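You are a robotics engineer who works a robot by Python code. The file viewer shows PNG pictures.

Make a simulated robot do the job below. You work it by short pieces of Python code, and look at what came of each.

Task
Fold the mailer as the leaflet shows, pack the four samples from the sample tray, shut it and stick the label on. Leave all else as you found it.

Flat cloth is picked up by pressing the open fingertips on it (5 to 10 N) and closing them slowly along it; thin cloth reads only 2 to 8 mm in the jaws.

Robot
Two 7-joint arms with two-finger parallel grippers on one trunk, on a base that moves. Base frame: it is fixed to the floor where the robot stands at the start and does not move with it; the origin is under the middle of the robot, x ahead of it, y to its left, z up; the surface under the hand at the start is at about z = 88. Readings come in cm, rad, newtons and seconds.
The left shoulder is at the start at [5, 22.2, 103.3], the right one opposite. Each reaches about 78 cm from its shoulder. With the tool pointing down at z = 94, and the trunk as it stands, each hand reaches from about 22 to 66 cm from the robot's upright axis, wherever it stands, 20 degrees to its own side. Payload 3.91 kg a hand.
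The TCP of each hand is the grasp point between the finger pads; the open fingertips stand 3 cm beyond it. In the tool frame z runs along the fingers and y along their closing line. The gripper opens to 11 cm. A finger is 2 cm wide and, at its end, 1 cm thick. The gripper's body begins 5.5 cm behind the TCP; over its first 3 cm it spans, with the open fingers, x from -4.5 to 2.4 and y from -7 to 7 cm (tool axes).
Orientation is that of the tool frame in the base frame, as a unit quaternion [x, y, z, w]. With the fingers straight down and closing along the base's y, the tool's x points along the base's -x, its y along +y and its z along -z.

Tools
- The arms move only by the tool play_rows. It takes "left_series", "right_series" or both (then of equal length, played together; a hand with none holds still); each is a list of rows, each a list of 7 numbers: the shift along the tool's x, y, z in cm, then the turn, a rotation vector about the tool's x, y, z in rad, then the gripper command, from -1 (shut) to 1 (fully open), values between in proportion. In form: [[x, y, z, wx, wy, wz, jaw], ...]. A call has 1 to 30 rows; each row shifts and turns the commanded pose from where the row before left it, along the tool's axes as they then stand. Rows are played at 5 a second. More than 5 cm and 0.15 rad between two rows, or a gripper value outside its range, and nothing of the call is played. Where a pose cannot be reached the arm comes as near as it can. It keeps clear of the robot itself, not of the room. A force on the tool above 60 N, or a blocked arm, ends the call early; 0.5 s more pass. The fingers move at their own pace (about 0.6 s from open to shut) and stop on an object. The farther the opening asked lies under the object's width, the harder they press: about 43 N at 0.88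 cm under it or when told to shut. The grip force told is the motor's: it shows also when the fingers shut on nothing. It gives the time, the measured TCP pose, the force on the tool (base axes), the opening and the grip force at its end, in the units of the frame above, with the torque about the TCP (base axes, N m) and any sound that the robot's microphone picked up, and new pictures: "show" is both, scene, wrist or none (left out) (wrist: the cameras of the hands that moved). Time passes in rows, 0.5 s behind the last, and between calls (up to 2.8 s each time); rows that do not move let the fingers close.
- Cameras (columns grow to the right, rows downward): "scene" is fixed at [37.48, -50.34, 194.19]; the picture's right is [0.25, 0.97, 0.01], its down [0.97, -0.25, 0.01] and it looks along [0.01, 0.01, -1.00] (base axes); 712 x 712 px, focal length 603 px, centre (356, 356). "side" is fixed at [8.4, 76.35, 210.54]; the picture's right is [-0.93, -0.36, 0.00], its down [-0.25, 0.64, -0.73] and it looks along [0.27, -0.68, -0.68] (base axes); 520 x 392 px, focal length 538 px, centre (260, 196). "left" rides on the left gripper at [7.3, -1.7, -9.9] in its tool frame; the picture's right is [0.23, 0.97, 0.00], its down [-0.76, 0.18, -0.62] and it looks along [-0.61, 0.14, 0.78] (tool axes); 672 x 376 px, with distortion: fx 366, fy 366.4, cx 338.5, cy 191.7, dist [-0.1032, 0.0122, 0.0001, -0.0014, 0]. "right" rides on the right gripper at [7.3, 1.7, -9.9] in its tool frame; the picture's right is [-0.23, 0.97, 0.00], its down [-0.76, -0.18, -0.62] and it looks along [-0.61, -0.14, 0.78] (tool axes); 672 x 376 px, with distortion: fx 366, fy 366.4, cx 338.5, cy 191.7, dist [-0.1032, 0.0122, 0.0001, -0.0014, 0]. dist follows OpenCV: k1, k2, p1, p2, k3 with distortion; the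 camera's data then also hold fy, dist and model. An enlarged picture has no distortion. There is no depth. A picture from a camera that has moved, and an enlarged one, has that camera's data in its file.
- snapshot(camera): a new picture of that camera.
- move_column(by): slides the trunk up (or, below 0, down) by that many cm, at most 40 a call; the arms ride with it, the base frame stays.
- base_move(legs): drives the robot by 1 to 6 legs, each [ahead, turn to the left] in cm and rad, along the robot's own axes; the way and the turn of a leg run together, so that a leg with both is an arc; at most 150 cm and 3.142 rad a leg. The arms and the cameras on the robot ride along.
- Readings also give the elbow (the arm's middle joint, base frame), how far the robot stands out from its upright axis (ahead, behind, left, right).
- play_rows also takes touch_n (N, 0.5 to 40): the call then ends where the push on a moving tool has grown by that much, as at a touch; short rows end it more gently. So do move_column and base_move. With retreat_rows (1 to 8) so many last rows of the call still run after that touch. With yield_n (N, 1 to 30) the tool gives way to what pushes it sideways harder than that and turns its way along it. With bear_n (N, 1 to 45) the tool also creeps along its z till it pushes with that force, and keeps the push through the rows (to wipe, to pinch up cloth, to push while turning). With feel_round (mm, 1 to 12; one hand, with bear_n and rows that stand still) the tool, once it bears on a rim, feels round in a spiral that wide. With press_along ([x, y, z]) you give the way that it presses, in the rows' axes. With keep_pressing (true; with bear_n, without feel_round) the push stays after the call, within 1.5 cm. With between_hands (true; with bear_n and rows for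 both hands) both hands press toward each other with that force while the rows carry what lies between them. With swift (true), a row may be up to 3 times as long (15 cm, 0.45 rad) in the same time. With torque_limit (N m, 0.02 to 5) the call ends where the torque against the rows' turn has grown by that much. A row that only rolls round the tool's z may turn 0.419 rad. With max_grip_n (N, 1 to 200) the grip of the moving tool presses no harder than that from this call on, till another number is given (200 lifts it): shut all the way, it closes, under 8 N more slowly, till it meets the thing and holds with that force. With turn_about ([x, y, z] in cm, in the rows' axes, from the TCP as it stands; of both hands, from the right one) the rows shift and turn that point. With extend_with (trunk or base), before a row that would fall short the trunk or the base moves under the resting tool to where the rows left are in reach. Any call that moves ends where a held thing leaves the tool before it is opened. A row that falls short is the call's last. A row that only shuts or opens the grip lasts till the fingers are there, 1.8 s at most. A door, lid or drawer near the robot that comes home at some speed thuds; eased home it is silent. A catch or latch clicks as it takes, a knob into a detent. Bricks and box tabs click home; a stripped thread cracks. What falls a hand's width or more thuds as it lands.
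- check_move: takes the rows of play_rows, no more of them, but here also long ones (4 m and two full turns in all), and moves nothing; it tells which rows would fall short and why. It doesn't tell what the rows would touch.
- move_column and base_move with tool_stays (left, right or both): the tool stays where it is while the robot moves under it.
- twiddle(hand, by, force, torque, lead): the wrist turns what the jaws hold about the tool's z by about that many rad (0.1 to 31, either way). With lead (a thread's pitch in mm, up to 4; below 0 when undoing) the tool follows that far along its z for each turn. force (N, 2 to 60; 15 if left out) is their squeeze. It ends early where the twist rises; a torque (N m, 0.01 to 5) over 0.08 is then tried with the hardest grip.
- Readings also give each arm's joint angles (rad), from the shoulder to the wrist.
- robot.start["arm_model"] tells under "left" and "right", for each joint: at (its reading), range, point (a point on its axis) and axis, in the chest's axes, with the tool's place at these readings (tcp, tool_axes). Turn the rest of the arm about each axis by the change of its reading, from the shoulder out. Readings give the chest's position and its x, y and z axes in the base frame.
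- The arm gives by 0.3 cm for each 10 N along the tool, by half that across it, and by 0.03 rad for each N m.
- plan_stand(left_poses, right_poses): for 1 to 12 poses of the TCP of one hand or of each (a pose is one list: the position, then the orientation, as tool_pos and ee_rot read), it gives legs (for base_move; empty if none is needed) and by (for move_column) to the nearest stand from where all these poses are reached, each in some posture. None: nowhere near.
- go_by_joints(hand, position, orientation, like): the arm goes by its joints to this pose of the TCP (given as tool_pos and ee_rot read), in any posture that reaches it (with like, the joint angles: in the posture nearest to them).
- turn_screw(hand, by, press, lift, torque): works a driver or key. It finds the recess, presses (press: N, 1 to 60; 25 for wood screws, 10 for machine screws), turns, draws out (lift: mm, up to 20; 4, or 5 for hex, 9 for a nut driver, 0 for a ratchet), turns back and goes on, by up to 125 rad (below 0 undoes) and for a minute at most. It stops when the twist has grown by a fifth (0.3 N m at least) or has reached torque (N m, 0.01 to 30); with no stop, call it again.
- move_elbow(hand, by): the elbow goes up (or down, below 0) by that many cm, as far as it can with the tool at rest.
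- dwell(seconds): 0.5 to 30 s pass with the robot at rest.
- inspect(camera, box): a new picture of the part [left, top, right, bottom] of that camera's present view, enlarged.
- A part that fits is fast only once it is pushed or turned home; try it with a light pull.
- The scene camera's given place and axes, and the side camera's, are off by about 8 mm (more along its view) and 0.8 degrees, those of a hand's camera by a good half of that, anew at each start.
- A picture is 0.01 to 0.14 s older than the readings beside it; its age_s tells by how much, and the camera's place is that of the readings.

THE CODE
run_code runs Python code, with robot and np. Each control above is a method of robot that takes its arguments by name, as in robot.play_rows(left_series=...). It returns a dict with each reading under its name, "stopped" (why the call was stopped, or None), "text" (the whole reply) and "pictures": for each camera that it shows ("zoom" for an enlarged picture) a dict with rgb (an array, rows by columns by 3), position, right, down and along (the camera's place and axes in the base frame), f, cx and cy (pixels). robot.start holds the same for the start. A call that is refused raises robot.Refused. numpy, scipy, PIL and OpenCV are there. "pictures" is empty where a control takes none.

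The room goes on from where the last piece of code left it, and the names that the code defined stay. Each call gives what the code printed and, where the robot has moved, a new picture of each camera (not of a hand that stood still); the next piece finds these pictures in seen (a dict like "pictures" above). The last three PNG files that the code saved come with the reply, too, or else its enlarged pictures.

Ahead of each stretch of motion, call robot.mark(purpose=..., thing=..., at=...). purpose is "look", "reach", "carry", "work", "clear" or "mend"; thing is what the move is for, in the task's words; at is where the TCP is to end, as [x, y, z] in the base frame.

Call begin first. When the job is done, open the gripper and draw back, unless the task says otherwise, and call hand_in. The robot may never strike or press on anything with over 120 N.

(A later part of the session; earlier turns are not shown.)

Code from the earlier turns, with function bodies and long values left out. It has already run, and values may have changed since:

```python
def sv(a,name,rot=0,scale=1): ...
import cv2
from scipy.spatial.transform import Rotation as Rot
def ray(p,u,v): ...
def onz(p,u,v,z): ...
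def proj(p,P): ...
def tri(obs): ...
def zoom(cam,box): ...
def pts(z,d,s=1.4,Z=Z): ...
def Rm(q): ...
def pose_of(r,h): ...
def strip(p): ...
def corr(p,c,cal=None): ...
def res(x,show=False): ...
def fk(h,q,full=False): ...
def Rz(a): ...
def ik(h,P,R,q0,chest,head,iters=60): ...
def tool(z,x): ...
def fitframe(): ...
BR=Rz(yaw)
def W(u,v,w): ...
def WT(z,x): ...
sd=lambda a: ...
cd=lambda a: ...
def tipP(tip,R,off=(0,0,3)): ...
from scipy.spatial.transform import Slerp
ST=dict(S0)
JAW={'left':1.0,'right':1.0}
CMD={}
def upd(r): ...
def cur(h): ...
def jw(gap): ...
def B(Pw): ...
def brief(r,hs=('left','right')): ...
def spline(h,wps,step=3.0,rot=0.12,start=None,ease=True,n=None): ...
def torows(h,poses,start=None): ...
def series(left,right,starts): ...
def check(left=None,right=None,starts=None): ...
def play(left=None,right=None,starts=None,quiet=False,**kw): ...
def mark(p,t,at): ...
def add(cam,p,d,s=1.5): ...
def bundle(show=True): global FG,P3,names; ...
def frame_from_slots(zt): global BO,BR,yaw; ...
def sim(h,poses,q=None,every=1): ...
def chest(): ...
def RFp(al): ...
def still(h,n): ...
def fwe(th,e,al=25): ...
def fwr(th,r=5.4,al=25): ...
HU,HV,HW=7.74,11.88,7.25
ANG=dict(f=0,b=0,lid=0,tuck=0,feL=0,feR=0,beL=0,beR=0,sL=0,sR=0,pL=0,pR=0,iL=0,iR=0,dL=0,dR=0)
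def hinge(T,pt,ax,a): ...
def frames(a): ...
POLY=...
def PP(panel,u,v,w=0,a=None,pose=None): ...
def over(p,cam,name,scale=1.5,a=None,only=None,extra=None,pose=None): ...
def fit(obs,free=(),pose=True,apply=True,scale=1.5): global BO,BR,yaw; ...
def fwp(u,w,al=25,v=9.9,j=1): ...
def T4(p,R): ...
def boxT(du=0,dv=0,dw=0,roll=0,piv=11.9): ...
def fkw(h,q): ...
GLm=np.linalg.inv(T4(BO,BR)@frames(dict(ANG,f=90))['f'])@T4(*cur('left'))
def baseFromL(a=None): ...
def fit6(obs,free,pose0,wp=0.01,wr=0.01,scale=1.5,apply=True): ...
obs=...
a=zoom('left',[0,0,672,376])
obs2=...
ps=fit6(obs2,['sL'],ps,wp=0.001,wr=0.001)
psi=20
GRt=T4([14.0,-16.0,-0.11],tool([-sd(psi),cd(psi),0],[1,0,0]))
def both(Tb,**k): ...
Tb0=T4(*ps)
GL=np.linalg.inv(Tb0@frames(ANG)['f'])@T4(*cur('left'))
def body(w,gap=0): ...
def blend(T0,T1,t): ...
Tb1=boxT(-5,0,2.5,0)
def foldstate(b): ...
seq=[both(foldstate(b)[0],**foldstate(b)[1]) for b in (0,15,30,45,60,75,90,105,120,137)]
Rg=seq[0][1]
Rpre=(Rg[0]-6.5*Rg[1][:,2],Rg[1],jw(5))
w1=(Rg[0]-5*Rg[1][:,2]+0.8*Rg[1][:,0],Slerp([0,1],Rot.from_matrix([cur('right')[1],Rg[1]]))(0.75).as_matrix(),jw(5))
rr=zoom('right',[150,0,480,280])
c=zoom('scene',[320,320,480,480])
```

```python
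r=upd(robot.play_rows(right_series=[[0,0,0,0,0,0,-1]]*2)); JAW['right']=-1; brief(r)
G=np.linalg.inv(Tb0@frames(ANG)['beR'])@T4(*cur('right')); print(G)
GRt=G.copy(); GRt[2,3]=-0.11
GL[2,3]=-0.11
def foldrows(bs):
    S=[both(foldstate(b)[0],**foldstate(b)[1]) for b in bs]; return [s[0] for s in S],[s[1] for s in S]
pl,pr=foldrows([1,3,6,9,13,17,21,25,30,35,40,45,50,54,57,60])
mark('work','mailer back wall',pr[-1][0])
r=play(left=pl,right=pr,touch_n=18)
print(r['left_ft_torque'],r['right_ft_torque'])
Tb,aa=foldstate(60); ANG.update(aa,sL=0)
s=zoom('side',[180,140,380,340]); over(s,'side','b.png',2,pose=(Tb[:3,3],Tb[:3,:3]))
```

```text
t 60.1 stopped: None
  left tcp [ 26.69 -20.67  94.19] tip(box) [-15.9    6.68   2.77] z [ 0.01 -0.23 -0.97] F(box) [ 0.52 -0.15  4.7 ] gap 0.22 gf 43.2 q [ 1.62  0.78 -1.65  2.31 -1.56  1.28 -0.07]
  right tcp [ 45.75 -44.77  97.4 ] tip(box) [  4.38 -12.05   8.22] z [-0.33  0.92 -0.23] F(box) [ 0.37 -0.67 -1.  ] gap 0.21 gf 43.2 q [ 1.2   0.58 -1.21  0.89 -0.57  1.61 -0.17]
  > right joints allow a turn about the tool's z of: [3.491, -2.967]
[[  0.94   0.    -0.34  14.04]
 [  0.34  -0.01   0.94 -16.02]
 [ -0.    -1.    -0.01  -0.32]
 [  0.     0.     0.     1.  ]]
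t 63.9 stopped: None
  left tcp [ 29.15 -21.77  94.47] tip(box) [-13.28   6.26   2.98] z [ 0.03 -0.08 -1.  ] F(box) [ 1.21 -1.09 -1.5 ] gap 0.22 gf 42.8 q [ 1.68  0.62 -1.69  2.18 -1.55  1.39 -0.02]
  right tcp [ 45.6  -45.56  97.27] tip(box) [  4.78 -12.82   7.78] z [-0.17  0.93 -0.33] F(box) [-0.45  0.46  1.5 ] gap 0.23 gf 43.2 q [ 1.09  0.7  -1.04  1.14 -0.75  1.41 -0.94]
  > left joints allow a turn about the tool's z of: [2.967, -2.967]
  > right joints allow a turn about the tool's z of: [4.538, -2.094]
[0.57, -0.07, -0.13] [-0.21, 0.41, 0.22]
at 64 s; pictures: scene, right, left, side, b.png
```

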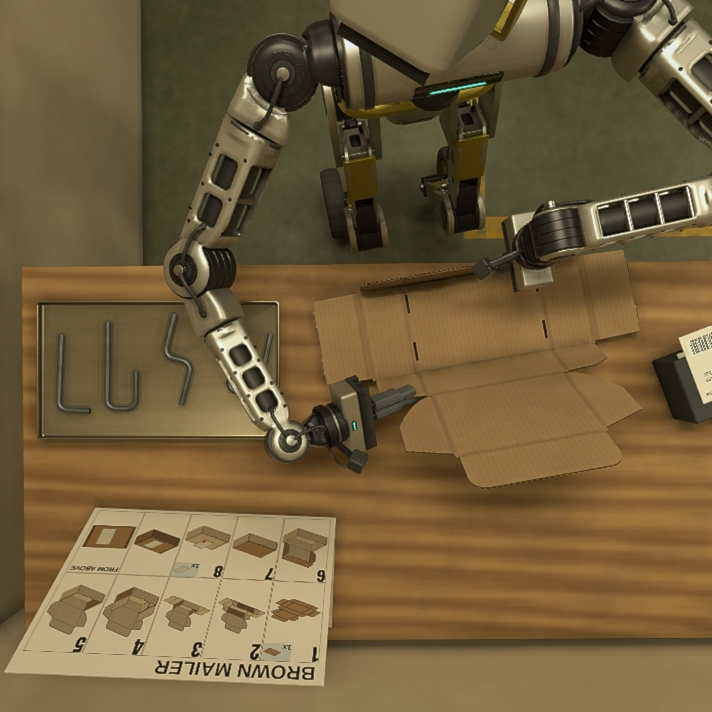

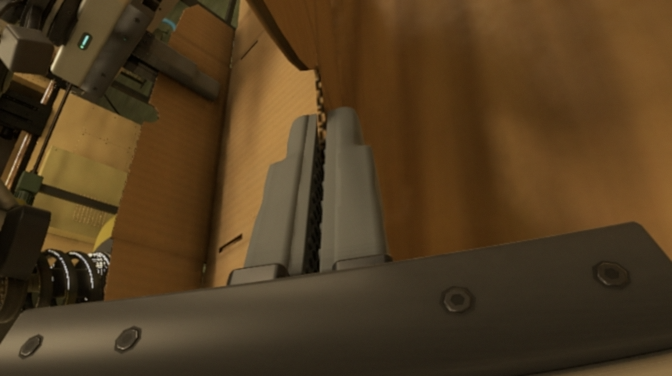

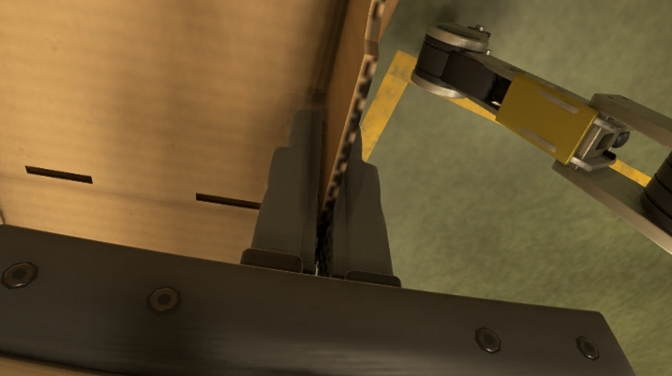

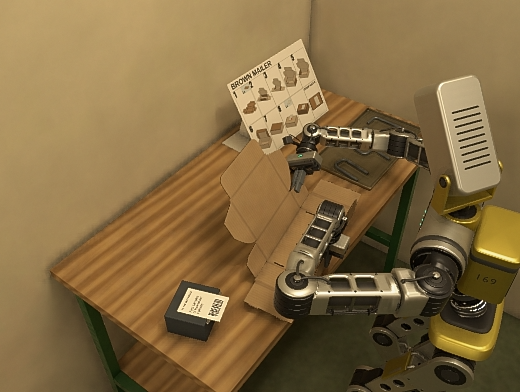

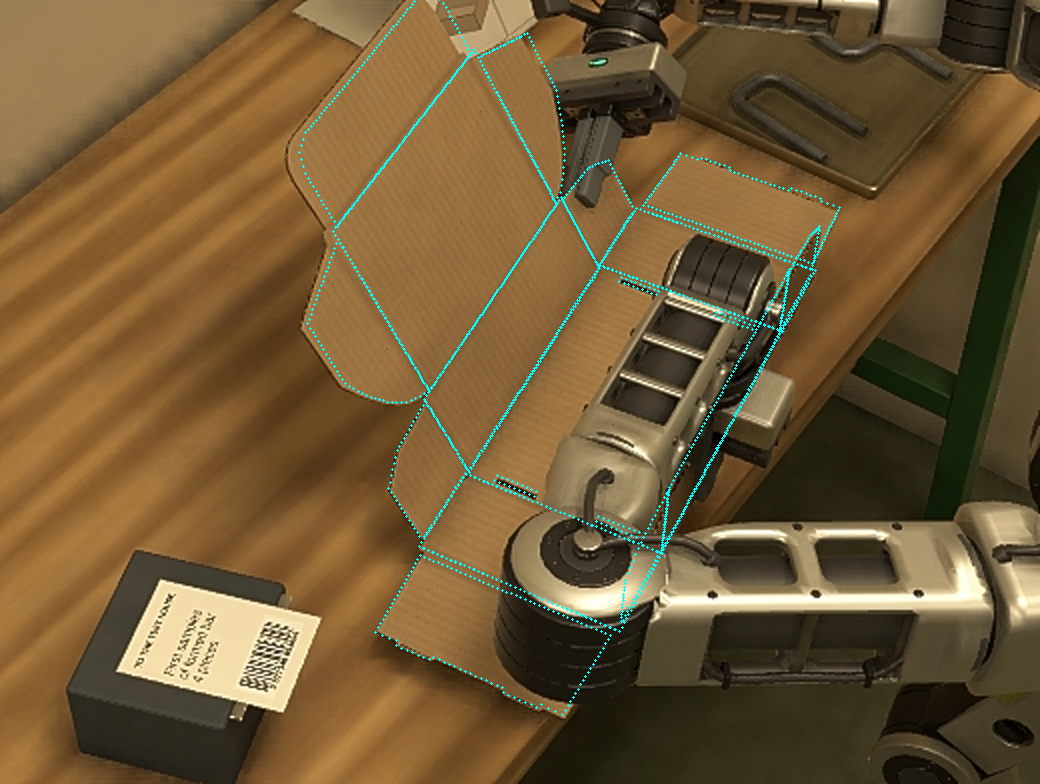

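```python
pl,pr=foldrows([63,68,74,81,88,95,102,108,114,120,125,129,133,136])
mark('work','mailer back wall',pr[-1][0])
r=play(left=pl,right=pr,starts=CMD.copy(),touch_n=18)
print(r['left_ft_torque'],r['right_ft_torque'],B(ST['right_elbow']))
Tb,aa=foldstate(136); ANG.update(aa,lid=-15)
s=zoom('side',[200,130,400,330]); over(s,'side','b.png',2,pose=(Tb[:3,3],Tb[:3,:3]))
```

```text
t 67.8 stopped: None
  left tcp [ 28.75 -22.07  94.32] tip(box) [-13.02   6.01   2.91] z [ 0.24 -0.05 -0.97] F(box) [ 0.89 -0.92 -1.2 ] gap 0.22 gf 43.1 q [ 1.72  0.59 -1.73  2.32 -1.78  1.42  0.17]
  right tcp [ 38.49 -45.13  95.3 ] tip(box) [ -1.08 -13.04   6.11] z [ 0.25  0.94 -0.23] F(box) [-0.83  0.32  1.9 ] gap 0.23 gf 42.7 q [ 0.51  1.03 -0.69  1.85 -0.85  0.74 -2.1 ]
  > left joints allow a turn about the tool's z of: [3.142, -2.967]
  > right joints allow a turn about the tool's z of: [6.283, -1.047]
[0.53, -0.04, 0.01] [0.05, 0.43, -0.03] [-30.96 -48.66  11.15]
at 68 s; pictures: scene, right, left, side, b.png
```

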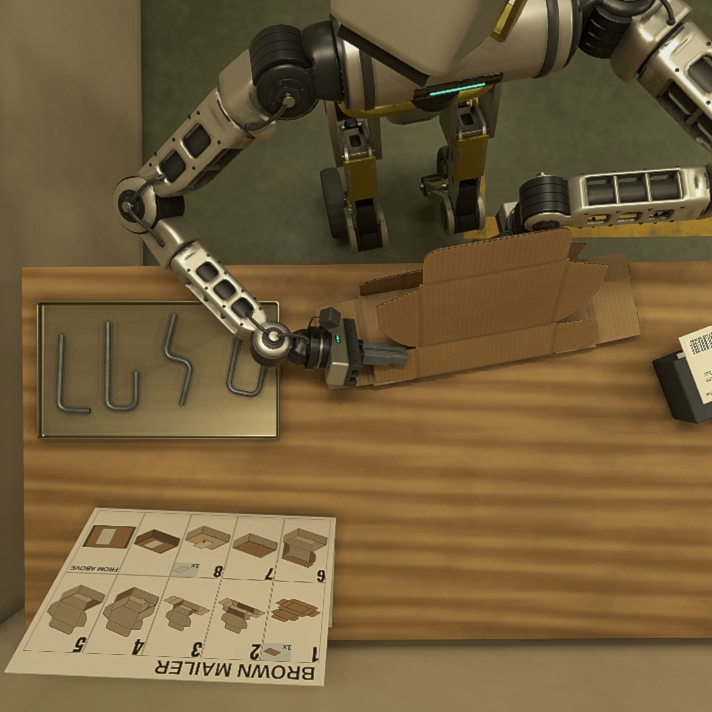

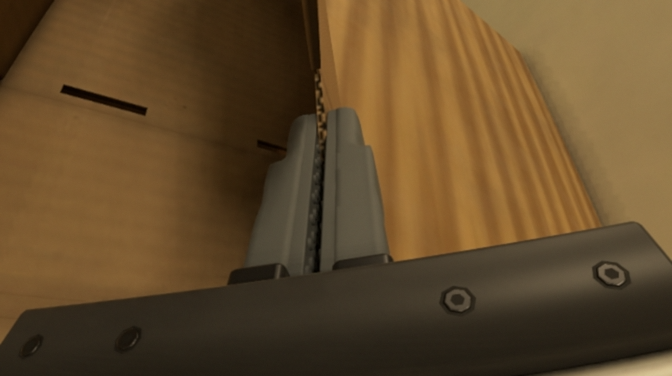

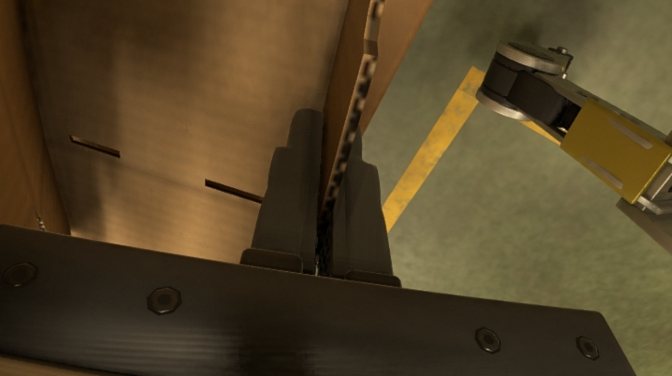

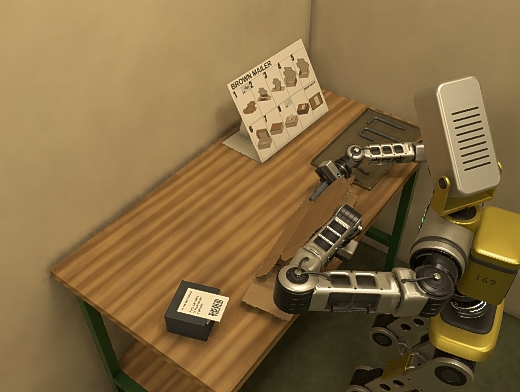

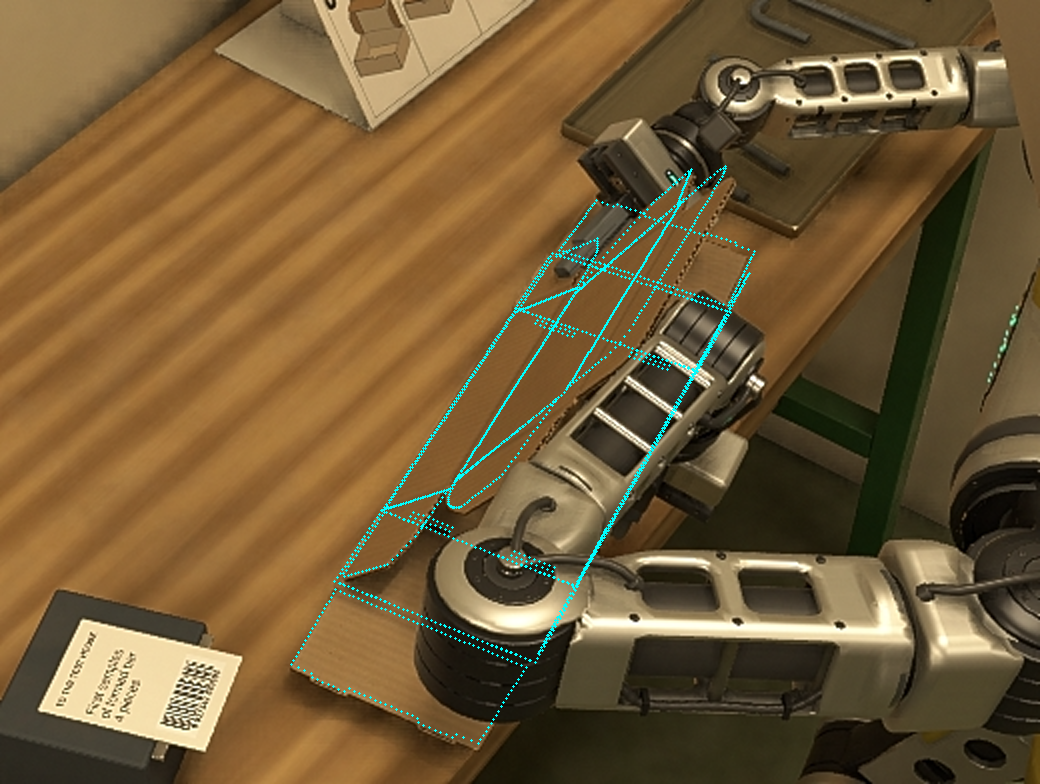

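```python
Tb2=boxT(-1,0,0.05,0)
S=[]
for t in np.linspace(0,1,15)[1:]:
    e=t*t*(3-2*t)*0.6+0.4*t
    tb=blend(Tb1,Tb2,np.clip((e-0.15)/0.85,0,1))
    S.append(both(tb,b=136+(88-136)*min(1,e*1.15),f=76.3+(90-76.3)*min(1,e*1.15)))
print([round(float(body(s[1])[:,2].min()),1) for s in S])
mark('carry','mailer',S[-1][0][0])
r=play(left=[s[0] for s in S],right=[s[1] for s in S],starts=CMD.copy(),touch_n=15)
print(r['left_ft_torque'],r['right_ft_torque'])
BO=Tb2[:3,3]-[0,0,0.05]; ANG.update(b=88,f=90,lid=-6)
c=zoom('scene',[300,200,660,560]); over(c,'scene','a.png',1.4)
```

```text
[2.6, 3.0, 3.5, 3.9, 4.3, 4.5, 4.5, 4.5, 4.5, 4.4, 4.3, 4.1, 3.9, 3.8]
t 72.8 stopped: stopped in row 14 (left hand): the force on the tool changed by as much as was asked; the commanded pose now lies on the row's line, as far along as the tool got
  left tcp [ 33.48 -22.55  92.73] tip(box) [-8.97  5.99  1.23] z [ 0.   -0.05 -1.  ] F(box) [ 0.29 -0.88  1.3 ] gap 0.22 gf 43.0 q [ 1.65  0.55 -1.72  1.97 -1.55  1.4  -0.16]
  right tcp [ 47.29 -46.    94.81] tip(box) [  6.96 -13.06   5.3 ] z [-0.01  0.94 -0.34] F(box) [-0.89  0.92  0.3 ] gap 0.2 gf 43.3 q [ 0.99  0.71 -0.96  1.18 -0.84  1.26 -1.4 ]
  > left joints allow a turn about the tool's z of: [2.793, -3.142]
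  > right joints allow a turn about the tool's z of: [5.061, -1.745]
  > stopped in row 14 (left hand): the force on the tool changed by as much as was asked; the commanded pose now lies on the row's line, as far along as the tool got
[0.24, -0.07, 0.03] [-0.03, 0.08, 0.01]
at 73 s; pictures: scene, right, left, side, a.png
```

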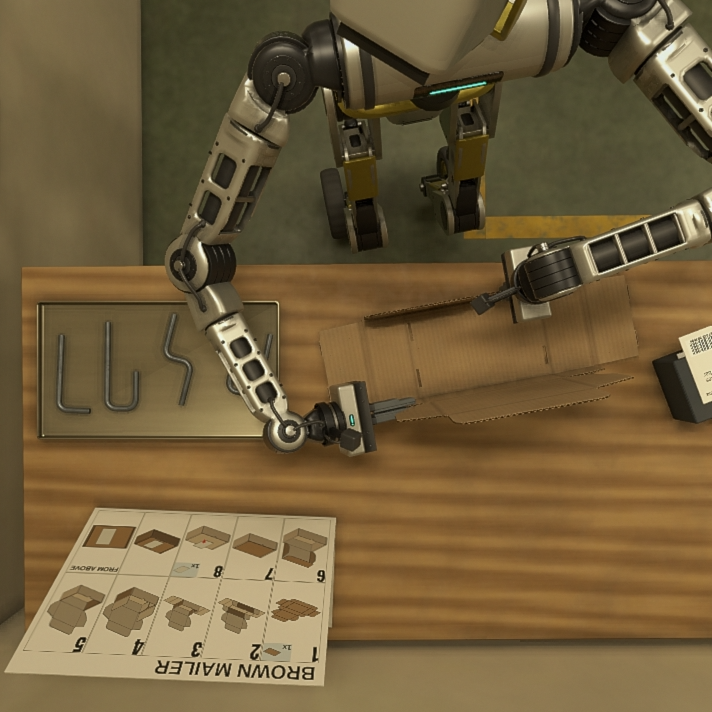

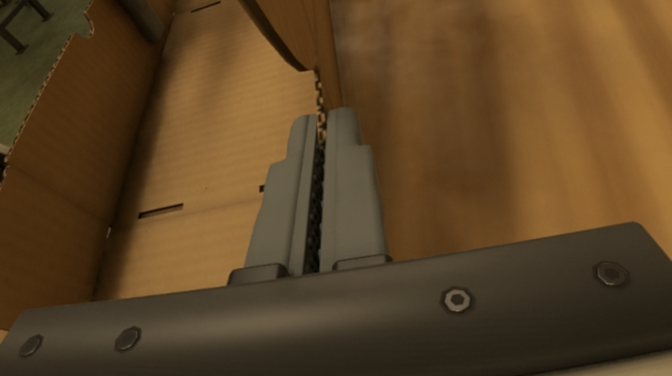

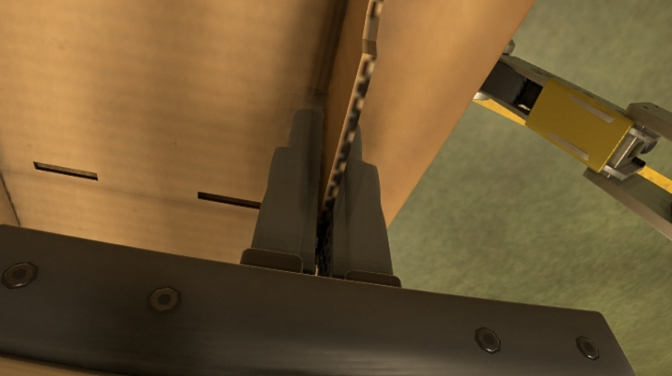

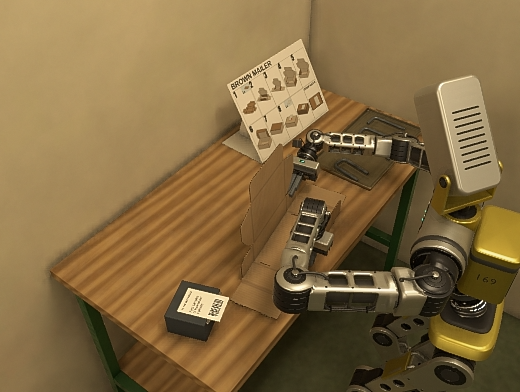

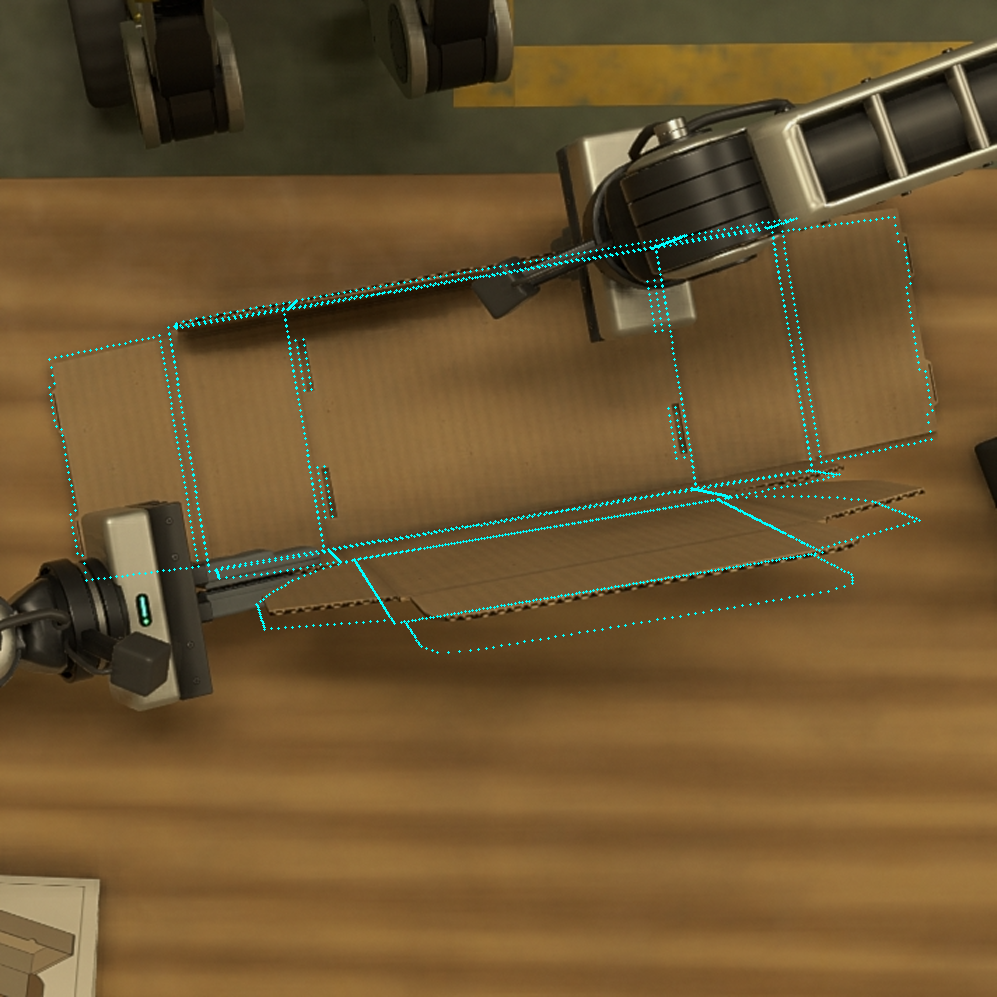

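```python
fit([('scene',c,*o,1.4) for o in [('iL',7.08,26.93,935,433),('iL',-7.08,26.93,897,209),('iR',-7.08,-26.93,51,358),('dL',27.02,17.08,922,490),('dR',27.02,-17.08,268,613),('base',5.64,-11.43,328,517),('base',-5.64,-11.43,297,340),('base',5.64,11.43,689,455),('beL',13.15,18.76,841,468)]],free=['lid','b'])
from matplotlib.path import Path as MPath
```

```text
shift [-0.09  0.23  0.57] {'lid': -2.0, 'b': 88.7} res [-0.02 -0.06 -0.13  0.1   0.07  0.17 -0.01  0.19 -0.04 -0.2   0.09 -0.05  0.07  0.   -0.11 -0.15  0.1  -0.02]
Traceback (most recent call last):
  File "code41", line 3, in <module>
    from matplotlib.path import Path as MPath
ModuleNotFoundError: No module named 'matplotlib'
at 73 s; pictures: none, as the robot has not moved
```

```python
SAMP={}
for k,pls in POLY.items():
    pl=np.array(pls[0],np.float32); P_=[]
    for A_,B_ in zip(pl,np.roll(pl,-1,0)): P_+=list(np.linspace(A_,B_,max(2,int(np.linalg.norm(A_-B_)/0.2))))
    for u in np.arange(pl[:,0].min(),pl[:,0].max(),0.3):
        for v in np.arange(pl[:,1].min(),pl[:,1].max(),0.3):
            if cv2.pointPolygonTest(pl.reshape(-1,1,2),(float(u),float(v)),False)>0: P_.append((u,v))
    P_=np.array(P_); SAMP[k]=np.c_[P_,np.full(len(P_),-0.11),np.ones(len(P_))]
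def gboxes(h,gap):
    g=gap/2; cy=-1.7 if h=='left' else 1.7
    bx={'body':((-2.4,2.4),(-5.95,5.95),(-10.7,-5.3)),'bump':((-4.7,-2.4),(-2.2,2.2),(-10.5,-6)),'flange':((-3.3,3.3),(-3.3,3.3),(-15,-10.7)),'wrist':((-4,4),(-4,4),(-23,-15)),'cam':((6.2,9.4),(cy-1.6,cy+1.6),(-12.3,-9))}
    for s,n in((1,'+'),(-1,'-')):
        bx['tip'+n]=((-1,1),tuple(sorted((s*g,s*(g+0.95)))),(0.2,2.8)); bx['fin'+n]=((-1,1),tuple(sorted((s*g,s*(g+1.4)))),(-4.3,0.2)); bx['car'+n]=((-1.3,1.3),tuple(sorted((s*g,s*(g+1.6)))),(-5.3,-4.3))
    return bx
def sdbox(Q,b):
    b=np.array(b); d=np.abs(Q-b.mean(1))-(b[:,1]-b[:,0])/2
    return np.linalg.norm(np.maximum(d,0),axis=1)+np.minimum(d.max(1),0)
def clear(h,w,a=None,skip=(),pose=None,lim=0.8,other=None):
    gap=(w[2]+1)*5.5; F=frames(a or ANG); o,R=pose or (BO,BR); out=[]
    bx=gboxes(h,gap)
    sets={k:(o+(S@F[k].T)[:,:3]@R.T) for k,S in SAMP.items() if k not in skip}
    if other is not None:
        oh='left' if h=='right' else 'right'
        for n,b in gboxes(oh,(other[2]+1)*5.5).items():
            g=np.stack(np.meshgrid(*[np.linspace(lo,hi,max(2,int((hi-lo)/0.7)+1)) for lo,hi in b]),-1).reshape(-1,3)
            sets['o_'+n]=other[0]+g@other[1].T
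    for k,Pw in sets.items():
        Q=(Pw-w[0])@w[1]
        ds={n:sdbox(Q,b).min() for n,b in bx.items()}; n=min(ds,key=ds.get)
        if ds[n]<(2.5 if k.startswith('o_') else lim): out.append((k,n,round(float(ds[n]-(0 if k.startswith('o_') else 0.11)),2)))
    low=min((w[0]+w[1]@np.array([x,y,z]))[2] for b in bx.values() for x in b[0] for y in b[1] for z in b[2])-88.28
    if low<lim: out.append(('table',round(float(low),2)))
    return out
def Rtilt(s,tilt,fwd=0,roll=0):
    """default grip pose for side s (+1 left), leaning outward by tilt, top toward the robot by fwd, rolled about z"""
    R=Rot.from_rotvec([-s*np.radians(tilt),0,0]).as_matrix()@Rot.from_rotvec([0,-np.radians(fwd),0]).as_matrix()@tool([0,0,-1],[-1,0,0])@Rot.from_rotvec([0,0,np.radians(roll)]).as_matrix()
    return BR@R
def place(h,R,gap,fs,target,panel,a,margin=0.0):
    """put the tip centre of finger fs near target (box coords), slid along the panel's normal till it just touches its outer face"""
    F=frames(a)[panel]; n=-(BR@F[:3,2]); Pw=BO+(SAMP[panel]@F.T)[:,:3]@BR.T
    p=W(*target)-R@np.array([0,fs*(gap/2+0.5),2.8]); bx=gboxes(h,gap); sg='+' if fs>0 else '-'
    p=p+n*3
    for i in range(60):
        Q=(Pw-p)@R; d=min(sdbox(Q,bx[k+sg]).min() for k in('tip','fin','car'))-0.11-margin
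        if d<0.01: break
        p=p-n*d*0.9
    return (p,R,jw(gap))
def earpose(h,ear,eps,R,r=5.4,w=3.8,gap=11,margin=0):
    s=1 if ear[-1]=='L' else -1; a=dict(ANG); a[ear]=eps; su=1 if ear[0]=='b' else -1
    tg=(frames(a)[ear]@np.array([su*(HU+w),s*(11.6+r),-0.11,1]))[:3]
    return place(h,R,gap,-s,tg,ear,a,margin),a
Lh=(T4(BO,BR)@frames(dict(ANG,f=90))['f']@GLm); Lh=(cur('left')[0]+BR@[0,-0.05,0],Lh[:3,:3],-1)
Lh=(Lh[0],WT([0,0,-1],[0,-1,0]),-1)
R0=cur('right')[1]; Rb=Rtilt(-1,20)
sl=Slerp([0,1],Rot.from_matrix([R0,Rb]))
plan=[]
for eps,R,w,mg in [(0,sl(0.25).as_matrix(),5.6,0.5),(5,sl(0.55).as_matrix(),5.2,0.1),(20,sl(0.85).as_matrix(),4.8,0),(45,Rtilt(-1,20),4.6,0),(70,Rtilt(-1,14),4.2,0),(95,Rtilt(-1,10,4),4,0),(115,Rtilt(-1,10,8),4,0),(134,Rtilt(-1,10,10),4,0)]:
    wq,a_=earpose('right','beR',eps,R,w=w,margin=mg); plan.append(wq); print(eps,B(wq[0]+wq[1]@[0,6,2.8]),clear('right',wq,a_,other=Lh))
q=sim('right',plan,every=2)
plan2=[]
for eps,R,mg in [(0,Rtilt(-1,10),0.8),(20,Rtilt(-1,10),0),(45,Rtilt(-1,10),0),(70,Rtilt(-1,10),0),(95,Rtilt(-1,10),0),(115,Rtilt(-1,10),0),(134,Rtilt(-1,12),0)]:
    ANG['beR']=88
    wq,a_=earpose('right','feR',eps,R,w=4,margin=mg); plan2.append(wq); print(eps,B(wq[0]+wq[1]@[0,6,2.8]),clear('right',wq,a_,other=Lh))
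ANG['beR']=0
q=sim('right',plan2,q=q,every=2)
```

```text
0 [  9.33 -17.     5.48] [('beR', 'tip+', 0.5)]
5 [  8.66 -17.09   5.1 ] [('beR', 'tip+', 0.11), ('iR', 'tip-', -0.3), ('table', -0.37)]
20 [  7.07 -17.06   4.74] [('beR', 'tip+', 0.0), ('iR', 'tip-', -0.09), ('table', -0.38)]
45 [  4.78 -16.17   4.59] [('beR', 'tip+', 0.01), ('iR', 'tip-', 0.52), ('table', 0.55)]
70 [  3.06 -14.25   4.23] [('beR', 'tip+', 0.01)]
95 [  2.4  -11.78   4.05] [('beR', 'tip+', 0.0)]
115 [  2.57 -10.11   4.04] [('beR', 'tip+', 0.0)]
134 [ 3.22 -8.61  4.03] [('beR', 'tip+', 0.0)]
0 0.0 [ 1.02  0.82 -0.97  1.24 -0.95  1.47 -1.72] elbow [-21.12 -44.21  14.78]
2 0.0 [ 1.21  0.77 -1.08  1.31 -1.43  1.59 -2.43] elbow [-18.65 -43.07  17.98]
4 0.0 [ 1.25  0.79 -1.15  1.61 -1.61  1.59 -2.36] elbow [-18.78 -43.53  18.9 ]
6 0.0 [ 1.27  0.74 -1.2   1.78 -1.78  1.55 -2.14] elbow [-17.7  -42.28  18.89]
7 0.0 [ 1.27  0.7  -1.21  1.77 -1.82  1.53 -2.11] elbow [-17.   -41.34  18.76]
0 [ -9.68 -17.     3.92] []
20 [ -7.05 -17.09   3.92] [('feR', 'tip+', 0.0)]
45 [ -4.69 -16.18   3.92] [('feR', 'tip+', 0.01)]
70 [ -2.97 -14.28   3.92] [('feR', 'tip+', 0.01)]
95 [ -2.3  -11.8    3.92] [('feR', 'tip+', 0.0)]
115 [ -2.44 -10.18   3.92] [('feR', 'fin+', 0.0)]
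134 [-3.07 -8.66  3.92] [('feR', 'tip+', 0.01)]
0 0.0 [ 1.17  1.13 -1.13  2.18 -1.58  1.57 -2.12] elbow [-26.47 -49.79  20.19]
2 0.0 [ 1.21  0.99 -1.15  1.97 -1.61  1.61 -2.19] elbow [-23.11 -47.55  19.47]
4 0.0 [ 1.24  0.82 -1.18  1.87 -1.65  1.63 -2.13] elbow [-19.35 -44.11  18.81]
6 0.0 [ 1.23  0.76 -1.18  1.89 -1.66  1.6  -2.06] elbow [-18.37 -42.84  18.21]
at 73 s; pictures: none, as the robot has not moved
```

```python
def attip(target,R,gap,fs=1): return (W(*target)-R@np.array([0,fs*(gap/2+0.5),2.8]),R,jw(gap))
Rb=Rtilt(-1,35); sl=Slerp([0,1],Rot.from_matrix([R0,Rb]))
p0=cur('right')[0]
K=[((p0-0.8*R0[:,2],R0,jw(3)),0),(attip((9.9,-19.6,7.6),sl(0.15).as_matrix(),3),0),(attip((9.9,-19.4,7.0),sl(0.6).as_matrix(),4),0)]
for eps,R,w,mg,g in [(0,Rb,4.9,0.3,5),(20,Rtilt(-1,29),4.8,0,6),(45,Rtilt(-1,20),4.6,0,7.5),(70,Rtilt(-1,14),4.2,0,10),(95,Rtilt(-1,10,4),4,0,11),(115,Rtilt(-1,10,8),4,0,11),(134,Rtilt(-1,10,10),4,0,11)]:
    K.append((earpose('right','beR',eps,R,w=w,margin=mg,gap=g)[0],eps))
for wq,eps in K: print(eps,clear('right',wq,dict(ANG,beR=eps),other=Lh))
JAW['right']=jw(0.3)
pa=spline('right',[k[0] for k in K[:4]],step=1.6,rot=0.13)
for i,wq in enumerate(pa): print(i,clear('right',wq,dict(ANG,beR=0),other=Lh,lim=0.4),end=' ')
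print(len(pa))
```

```text
0 []
0 []
0 []
0 [('beR', 'tip+', 0.3)]
20 [('beR', 'tip+', 0.0)]
45 [('beR', 'tip+', 0.01)]
70 [('beR', 'tip+', 0.01)]
95 [('beR', 'tip+', 0.0)]
115 [('beR', 'tip+', 0.0)]
134 [('beR', 'tip+', 0.0)]
0 [] 1 [] 2 [] 3 [] 4 [] 5 [] 6 [] 7 [] 8 [] 9 [] 10 [] 11 [] 12 [] 13 [] 14 [] 15 [] 16 [] 17 [] 18 [] 19 [] 20
at 73 s; pictures: none, as the robot has not moved
```

```python
Lh=(np.r_[Lh[0][:2]+(BR@[0,-0.12,0])[:2],92.65],Lh[1],-1)
mark('reach','mailer right back corner flap',K[3][0][0])
pa=[(p0,R0,jw(2.5))]+pa
r=play(right=pa,left=spline('left',[Lh],n=6))
rr=zoom('right',[100,0,600,300]); over(rr,'right','a.png',1.5,only=['base','b','beR','sR'])
```

```text
t 77.6 stopped: None
  left tcp [ 33.76 -22.67  92.84] tip(box) [-7.54  5.8   1.34] z [-0.   -0.03 -1.  ] F(box) [-1.07 -0.39  4.3 ] gap 0.22 gf 43.3 q [ 1.65  0.54 -1.72  1.96 -1.54  1.41 -0.16]
  right tcp [ 48.28 -50.85  93.7 ] tip(box) [  9.38 -19.21   2.74] z [ 0.01  0.57 -0.82] F(box) [-0.03  0.3   1.3 ] gap 5.03 gf 0.2 q [ 1.18  0.71 -1.02  1.22 -1.4   1.47 -2.71]
  > left joints allow a turn about the tool's z of: [2.793, -3.142]
  > right joints allow a turn about the tool's z of: [5.76, -0.175]
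at 78 s; pictures: scene, right, side, a.png
```

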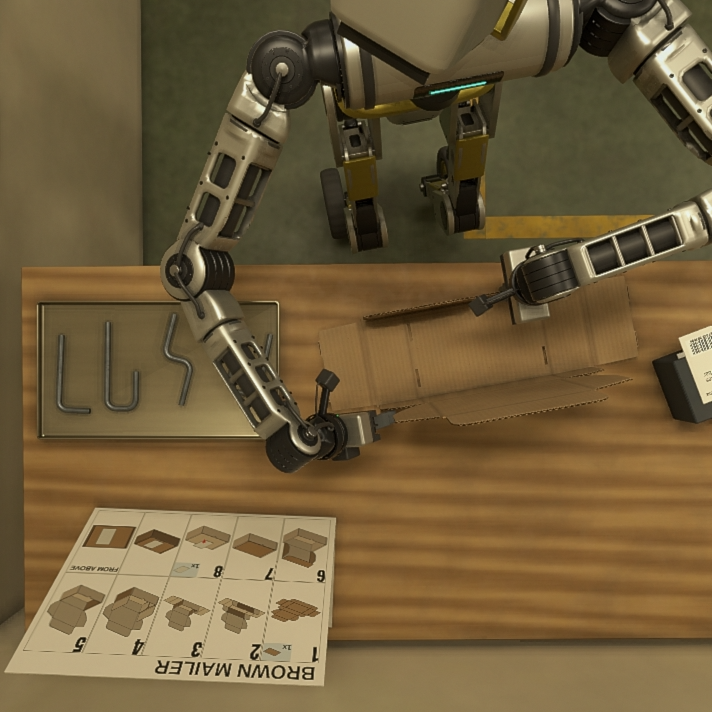

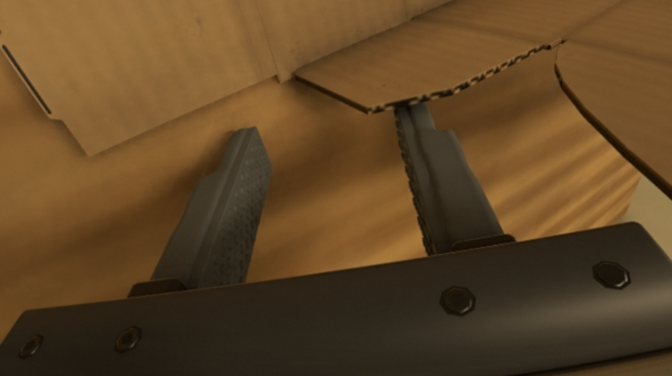

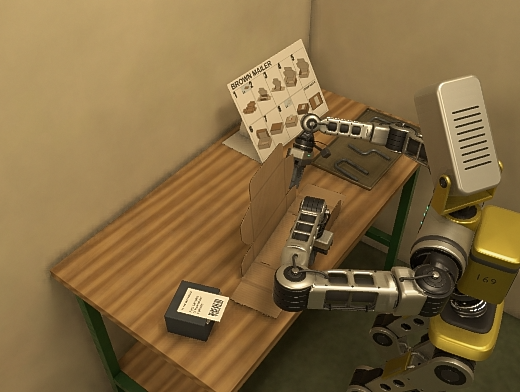

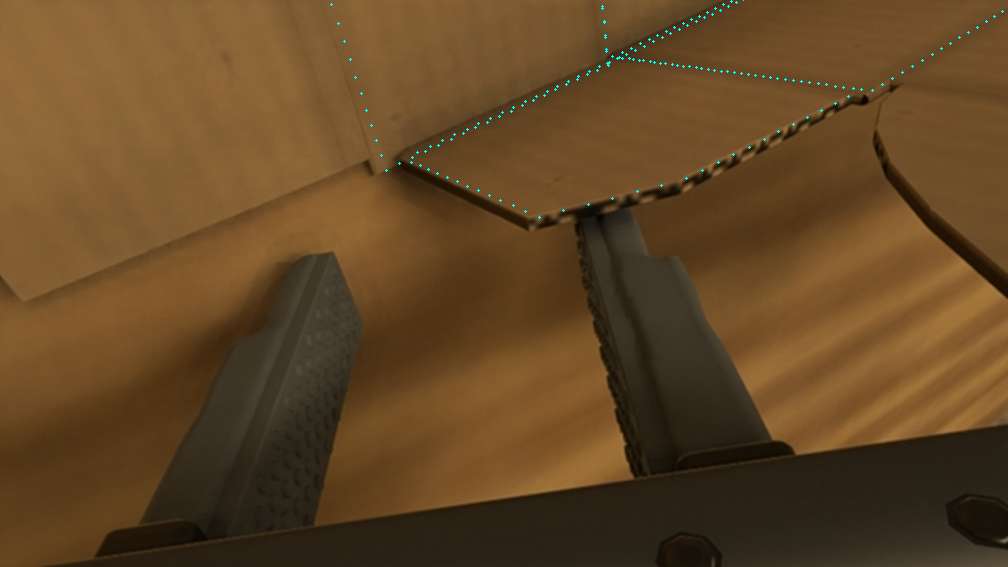

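```python
print(ST['left_ft_torque'])
mark('work','mailer right back corner flap',K[-1][0][0])
pb=spline('right',[k[0] for k in K[4:]],step=1.3,rot=0.08)
r=play(right=pb,touch_n=10)
r0=zoom('right',[200,0,672,300])
back=[earpose('right','beR',e,R,w=4.1,margin=0)[0] for e,R in((115,Rtilt(-1,10,8)),(95,Rtilt(-1,10,4)))]
hop=[attip((1.3,-14.5,5.6),Rtilt(-1,10,2),11),attip((-3.5,-17.2,8.0),Rtilt(-1,10),11),attip((-8.6,-17.6,8.2),Rtilt(-1,10),11),attip((-9.9,-17.2,6.4),Rtilt(-1,10),11),plan2[0]]
ph=spline('right',back+hop,step=1.8,rot=0.1)
bad=[(i,clear('right',wq,dict(ANG,beR=86),other=Lh,lim=0.4)) for i,wq in enumerate(ph)]; print([b for b in bad if b[1]])
if not r['stopped']:
    mark('reach','mailer right front corner flap',plan2[0][0])
    r=play(right=ph)
over(r0,'right','b.png',1.5,a=dict(ANG,beR=134),only=['base','b','beR','sR'])
ANG['beR']=87
rr=zoom('right',[100,0,672,300]); over(rr,'right','a.png',1.5,only=['base','b','beR','sR','feR'])
```

```text
[-0.84, 0.11, -0.11]
t 80.5 stopped: stopped in row 7 (right hand): the force on the tool changed by as much as was asked; the commanded pose now lies on the row's line, as far along as the tool got
  right tcp [ 43.49 -51.03  94.66] tip(box) [  4.66 -20.52   3.33] z [ 0.02  0.33 -0.94] F(box) [ 2.29 -0.91  1.4 ] gap 10.0 gf 0.1 q [ 1.24  0.8  -1.1   1.54 -1.56  1.55 -2.43]
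  > right joints allow a turn about the tool's z of: [5.411, -0.524]
  > stopped in row 7 (right hand): the force on the tool changed by as much as was asked; the commanded pose now lies on the row's line, as far along as the tool got
[(1, [('beR', 'tip+', -0.53)]), (2, [('beR', 'tip+', 0.01)]), (5, [('beR', 'tip+', -0.58)])]
at 81 s; pictures: scene, right, side, b.png, a.png
```

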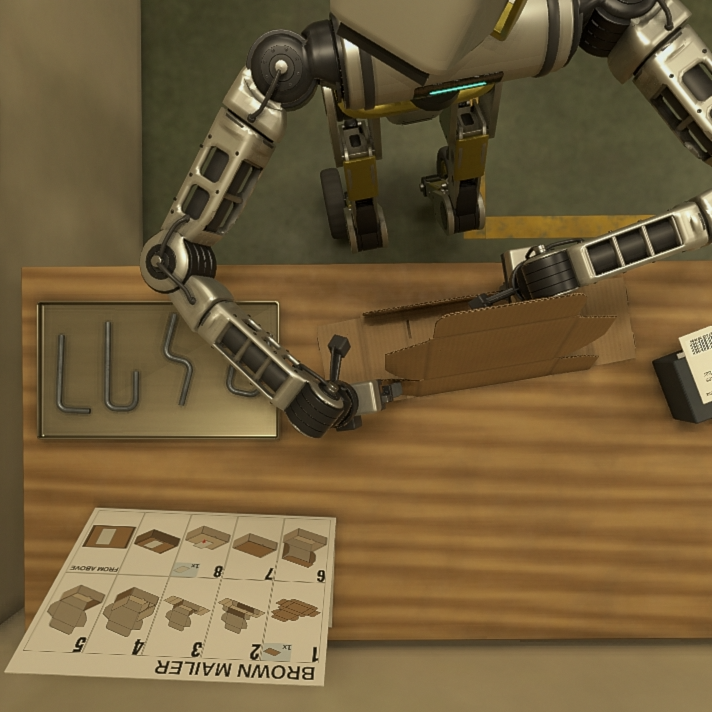

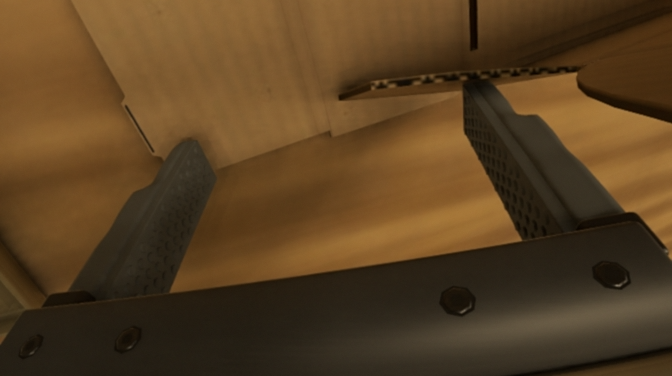

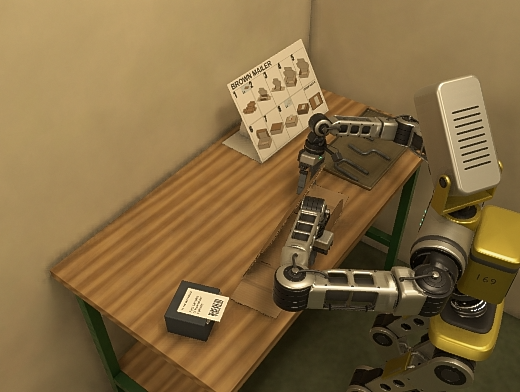

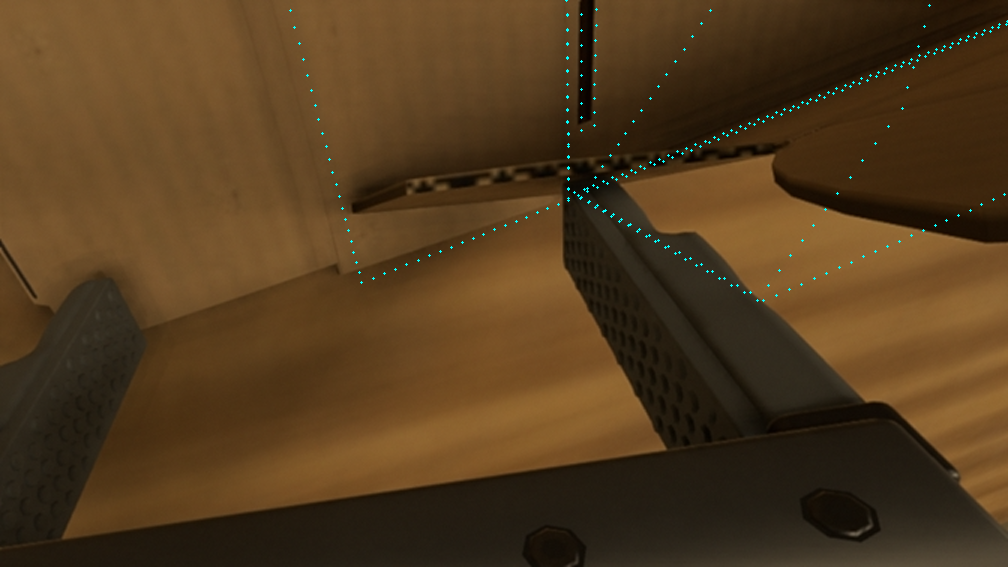

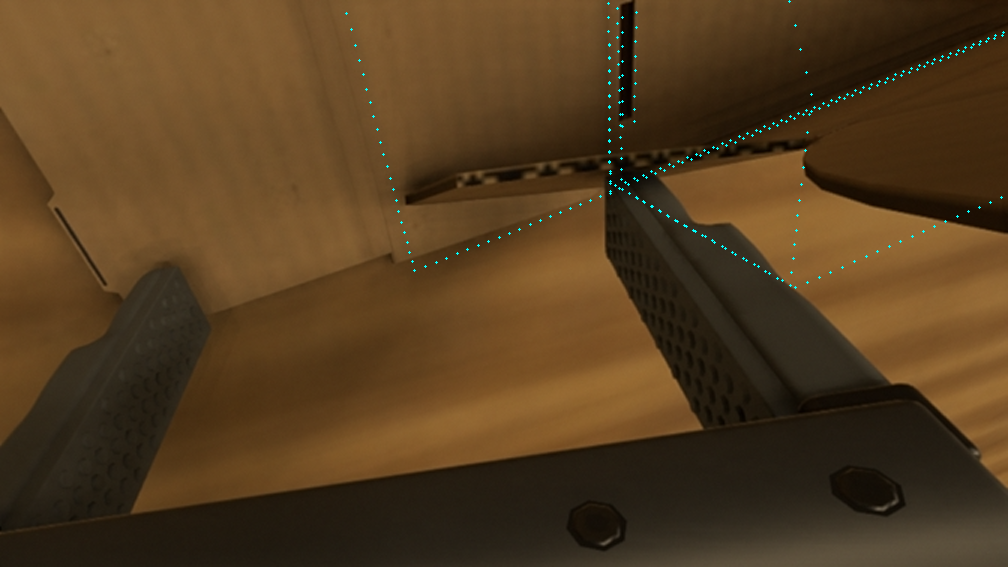

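```python
ANG['beR']=0
def placec(h,R,target,panel,a,margin=0.0,gap=0.0):
    F=frames(a)[panel]; n=-(BR@F[:3,2]); Pw=BO+(SAMP[panel]@F.T)[:,:3]@BR.T
    p=W(*target)-R@np.array([0,0,2.8]); bx=gboxes(h,gap); p=p+n*3
    for i in range(80):
        Q=(Pw-p)@R; d=min(sdbox(Q,bx[k+sg]).min() for k in('tip','fin','car') for sg in '+-')-0.11-margin
        if d<0.01: break
        p=p-n*d*0.9
    return (p,R,jw(gap))
def earlow(h,ear,eps,R,r=5.9,w=1.35,margin=0):
    s=1 if ear[-1]=='L' else -1; a=dict(ANG); a[ear]=eps; su=1 if ear[0]=='b' else -1
    tg=(frames(a)[ear]@np.array([su*(HU+w),s*(11.6+r),-0.11,1]))[:3]
    return placec(h,R,tg,ear,a,margin),a
Kb=[]
for eps,R,mg in [(0,Rtilt(-1,34,-4),0.5),(15,Rtilt(-1,34,-4),0),(30,Rtilt(-1,33,-2),0),(50,Rtilt(-1,31),0),(70,Rtilt(-1,28),0),(95,Rtilt(-1,25,4),0),(115,Rtilt(-1,25,8),0),(134,Rtilt(-1,25,10),0)]:
    wq,a_=earlow('right','beR',eps,R,margin=mg); Kb.append(wq); print(eps,B(wq[0]+wq[1]@[0,0,2.8]),clear('right',wq,a_,other=Lh))
sim('right',Kb,every=3)
JAW['right']=jw(10)
pr=spline('right',[attip((7.5,-16.6,4.5),Rtilt(-1,24),6),attip((10.0,-17.0,3.6),Rtilt(-1,32,-3),1.5),Kb[0]],step=1.1,rot=0.06)
print([clear('right',wq,dict(ANG),skip=('beR',)) for wq in pr])
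mark('mend','mailer right back corner flap',Kb[0][0])
r=play(right=pr)
rr=zoom('right',[100,0,672,300]); over(rr,'right','a.png',1.5,only=['base','b','beR','sR','feR'])
```

```text
0 [  9.42 -17.5    1.23] [('beR', 'tip+', 0.5)]
15 [  7.45 -17.62   1.28] [('beR', 'tip+', 0.01)]
30 [  5.94 -17.36   1.31] [('beR', 'tip+', 0.01), ('dR', 'body', 0.68)]
50 [  4.11 -16.42   1.35] [('beR', 'tip+', 0.01)]
70 [  2.66 -14.81   1.39] [('beR', 'tip+', 0.0)]
95 [  1.81 -12.1    1.41] [('beR', 'tip+', 0.01)]
115 [  1.91 -10.22   1.41] [('beR', 'tip+', 0.01)]
134 [ 2.62 -8.45  1.39] [('beR', 'tip+', 0.0)]
0 0.0 [ 1.2   0.61 -1.06  1.11 -1.4   1.51 -2.74] elbow [-16.17 -39.24  16.78]
3 0.0 [ 1.12  0.79 -1.06  1.54 -1.47  1.39 -2.49] elbow [-19.71 -43.47  16.2 ]
6 0.0 [ 1.15  0.72 -1.16  1.79 -1.73  1.32 -2.13] elbow [-18.39 -41.97  16.19]
7 0.0 [ 1.16  0.67 -1.17  1.78 -1.79  1.3  -2.08] elbow [-17.54 -40.78  15.98]
[[], [], [], [], [], [('dR', 'body', 0.51)], [('dR', 'body', 0.42)], [('dR', 'body', 0.51)], [], []]
t 83.0 stopped: None
  right tcp [ 48.9  -48.89  92.29] tip(box) [  9.58 -17.26   1.3 ] z [-0.08  0.55 -0.83] F(box) [-0.29 -1.33  0.  ] gap 0.0 gf 32.7 q [ 1.2   0.6  -1.05  1.1  -1.41  1.52 -2.75]
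  > right joints allow a turn about the tool's z of: [5.76, -0.175]
at 83 s; pictures: scene, right, side, a.png
```

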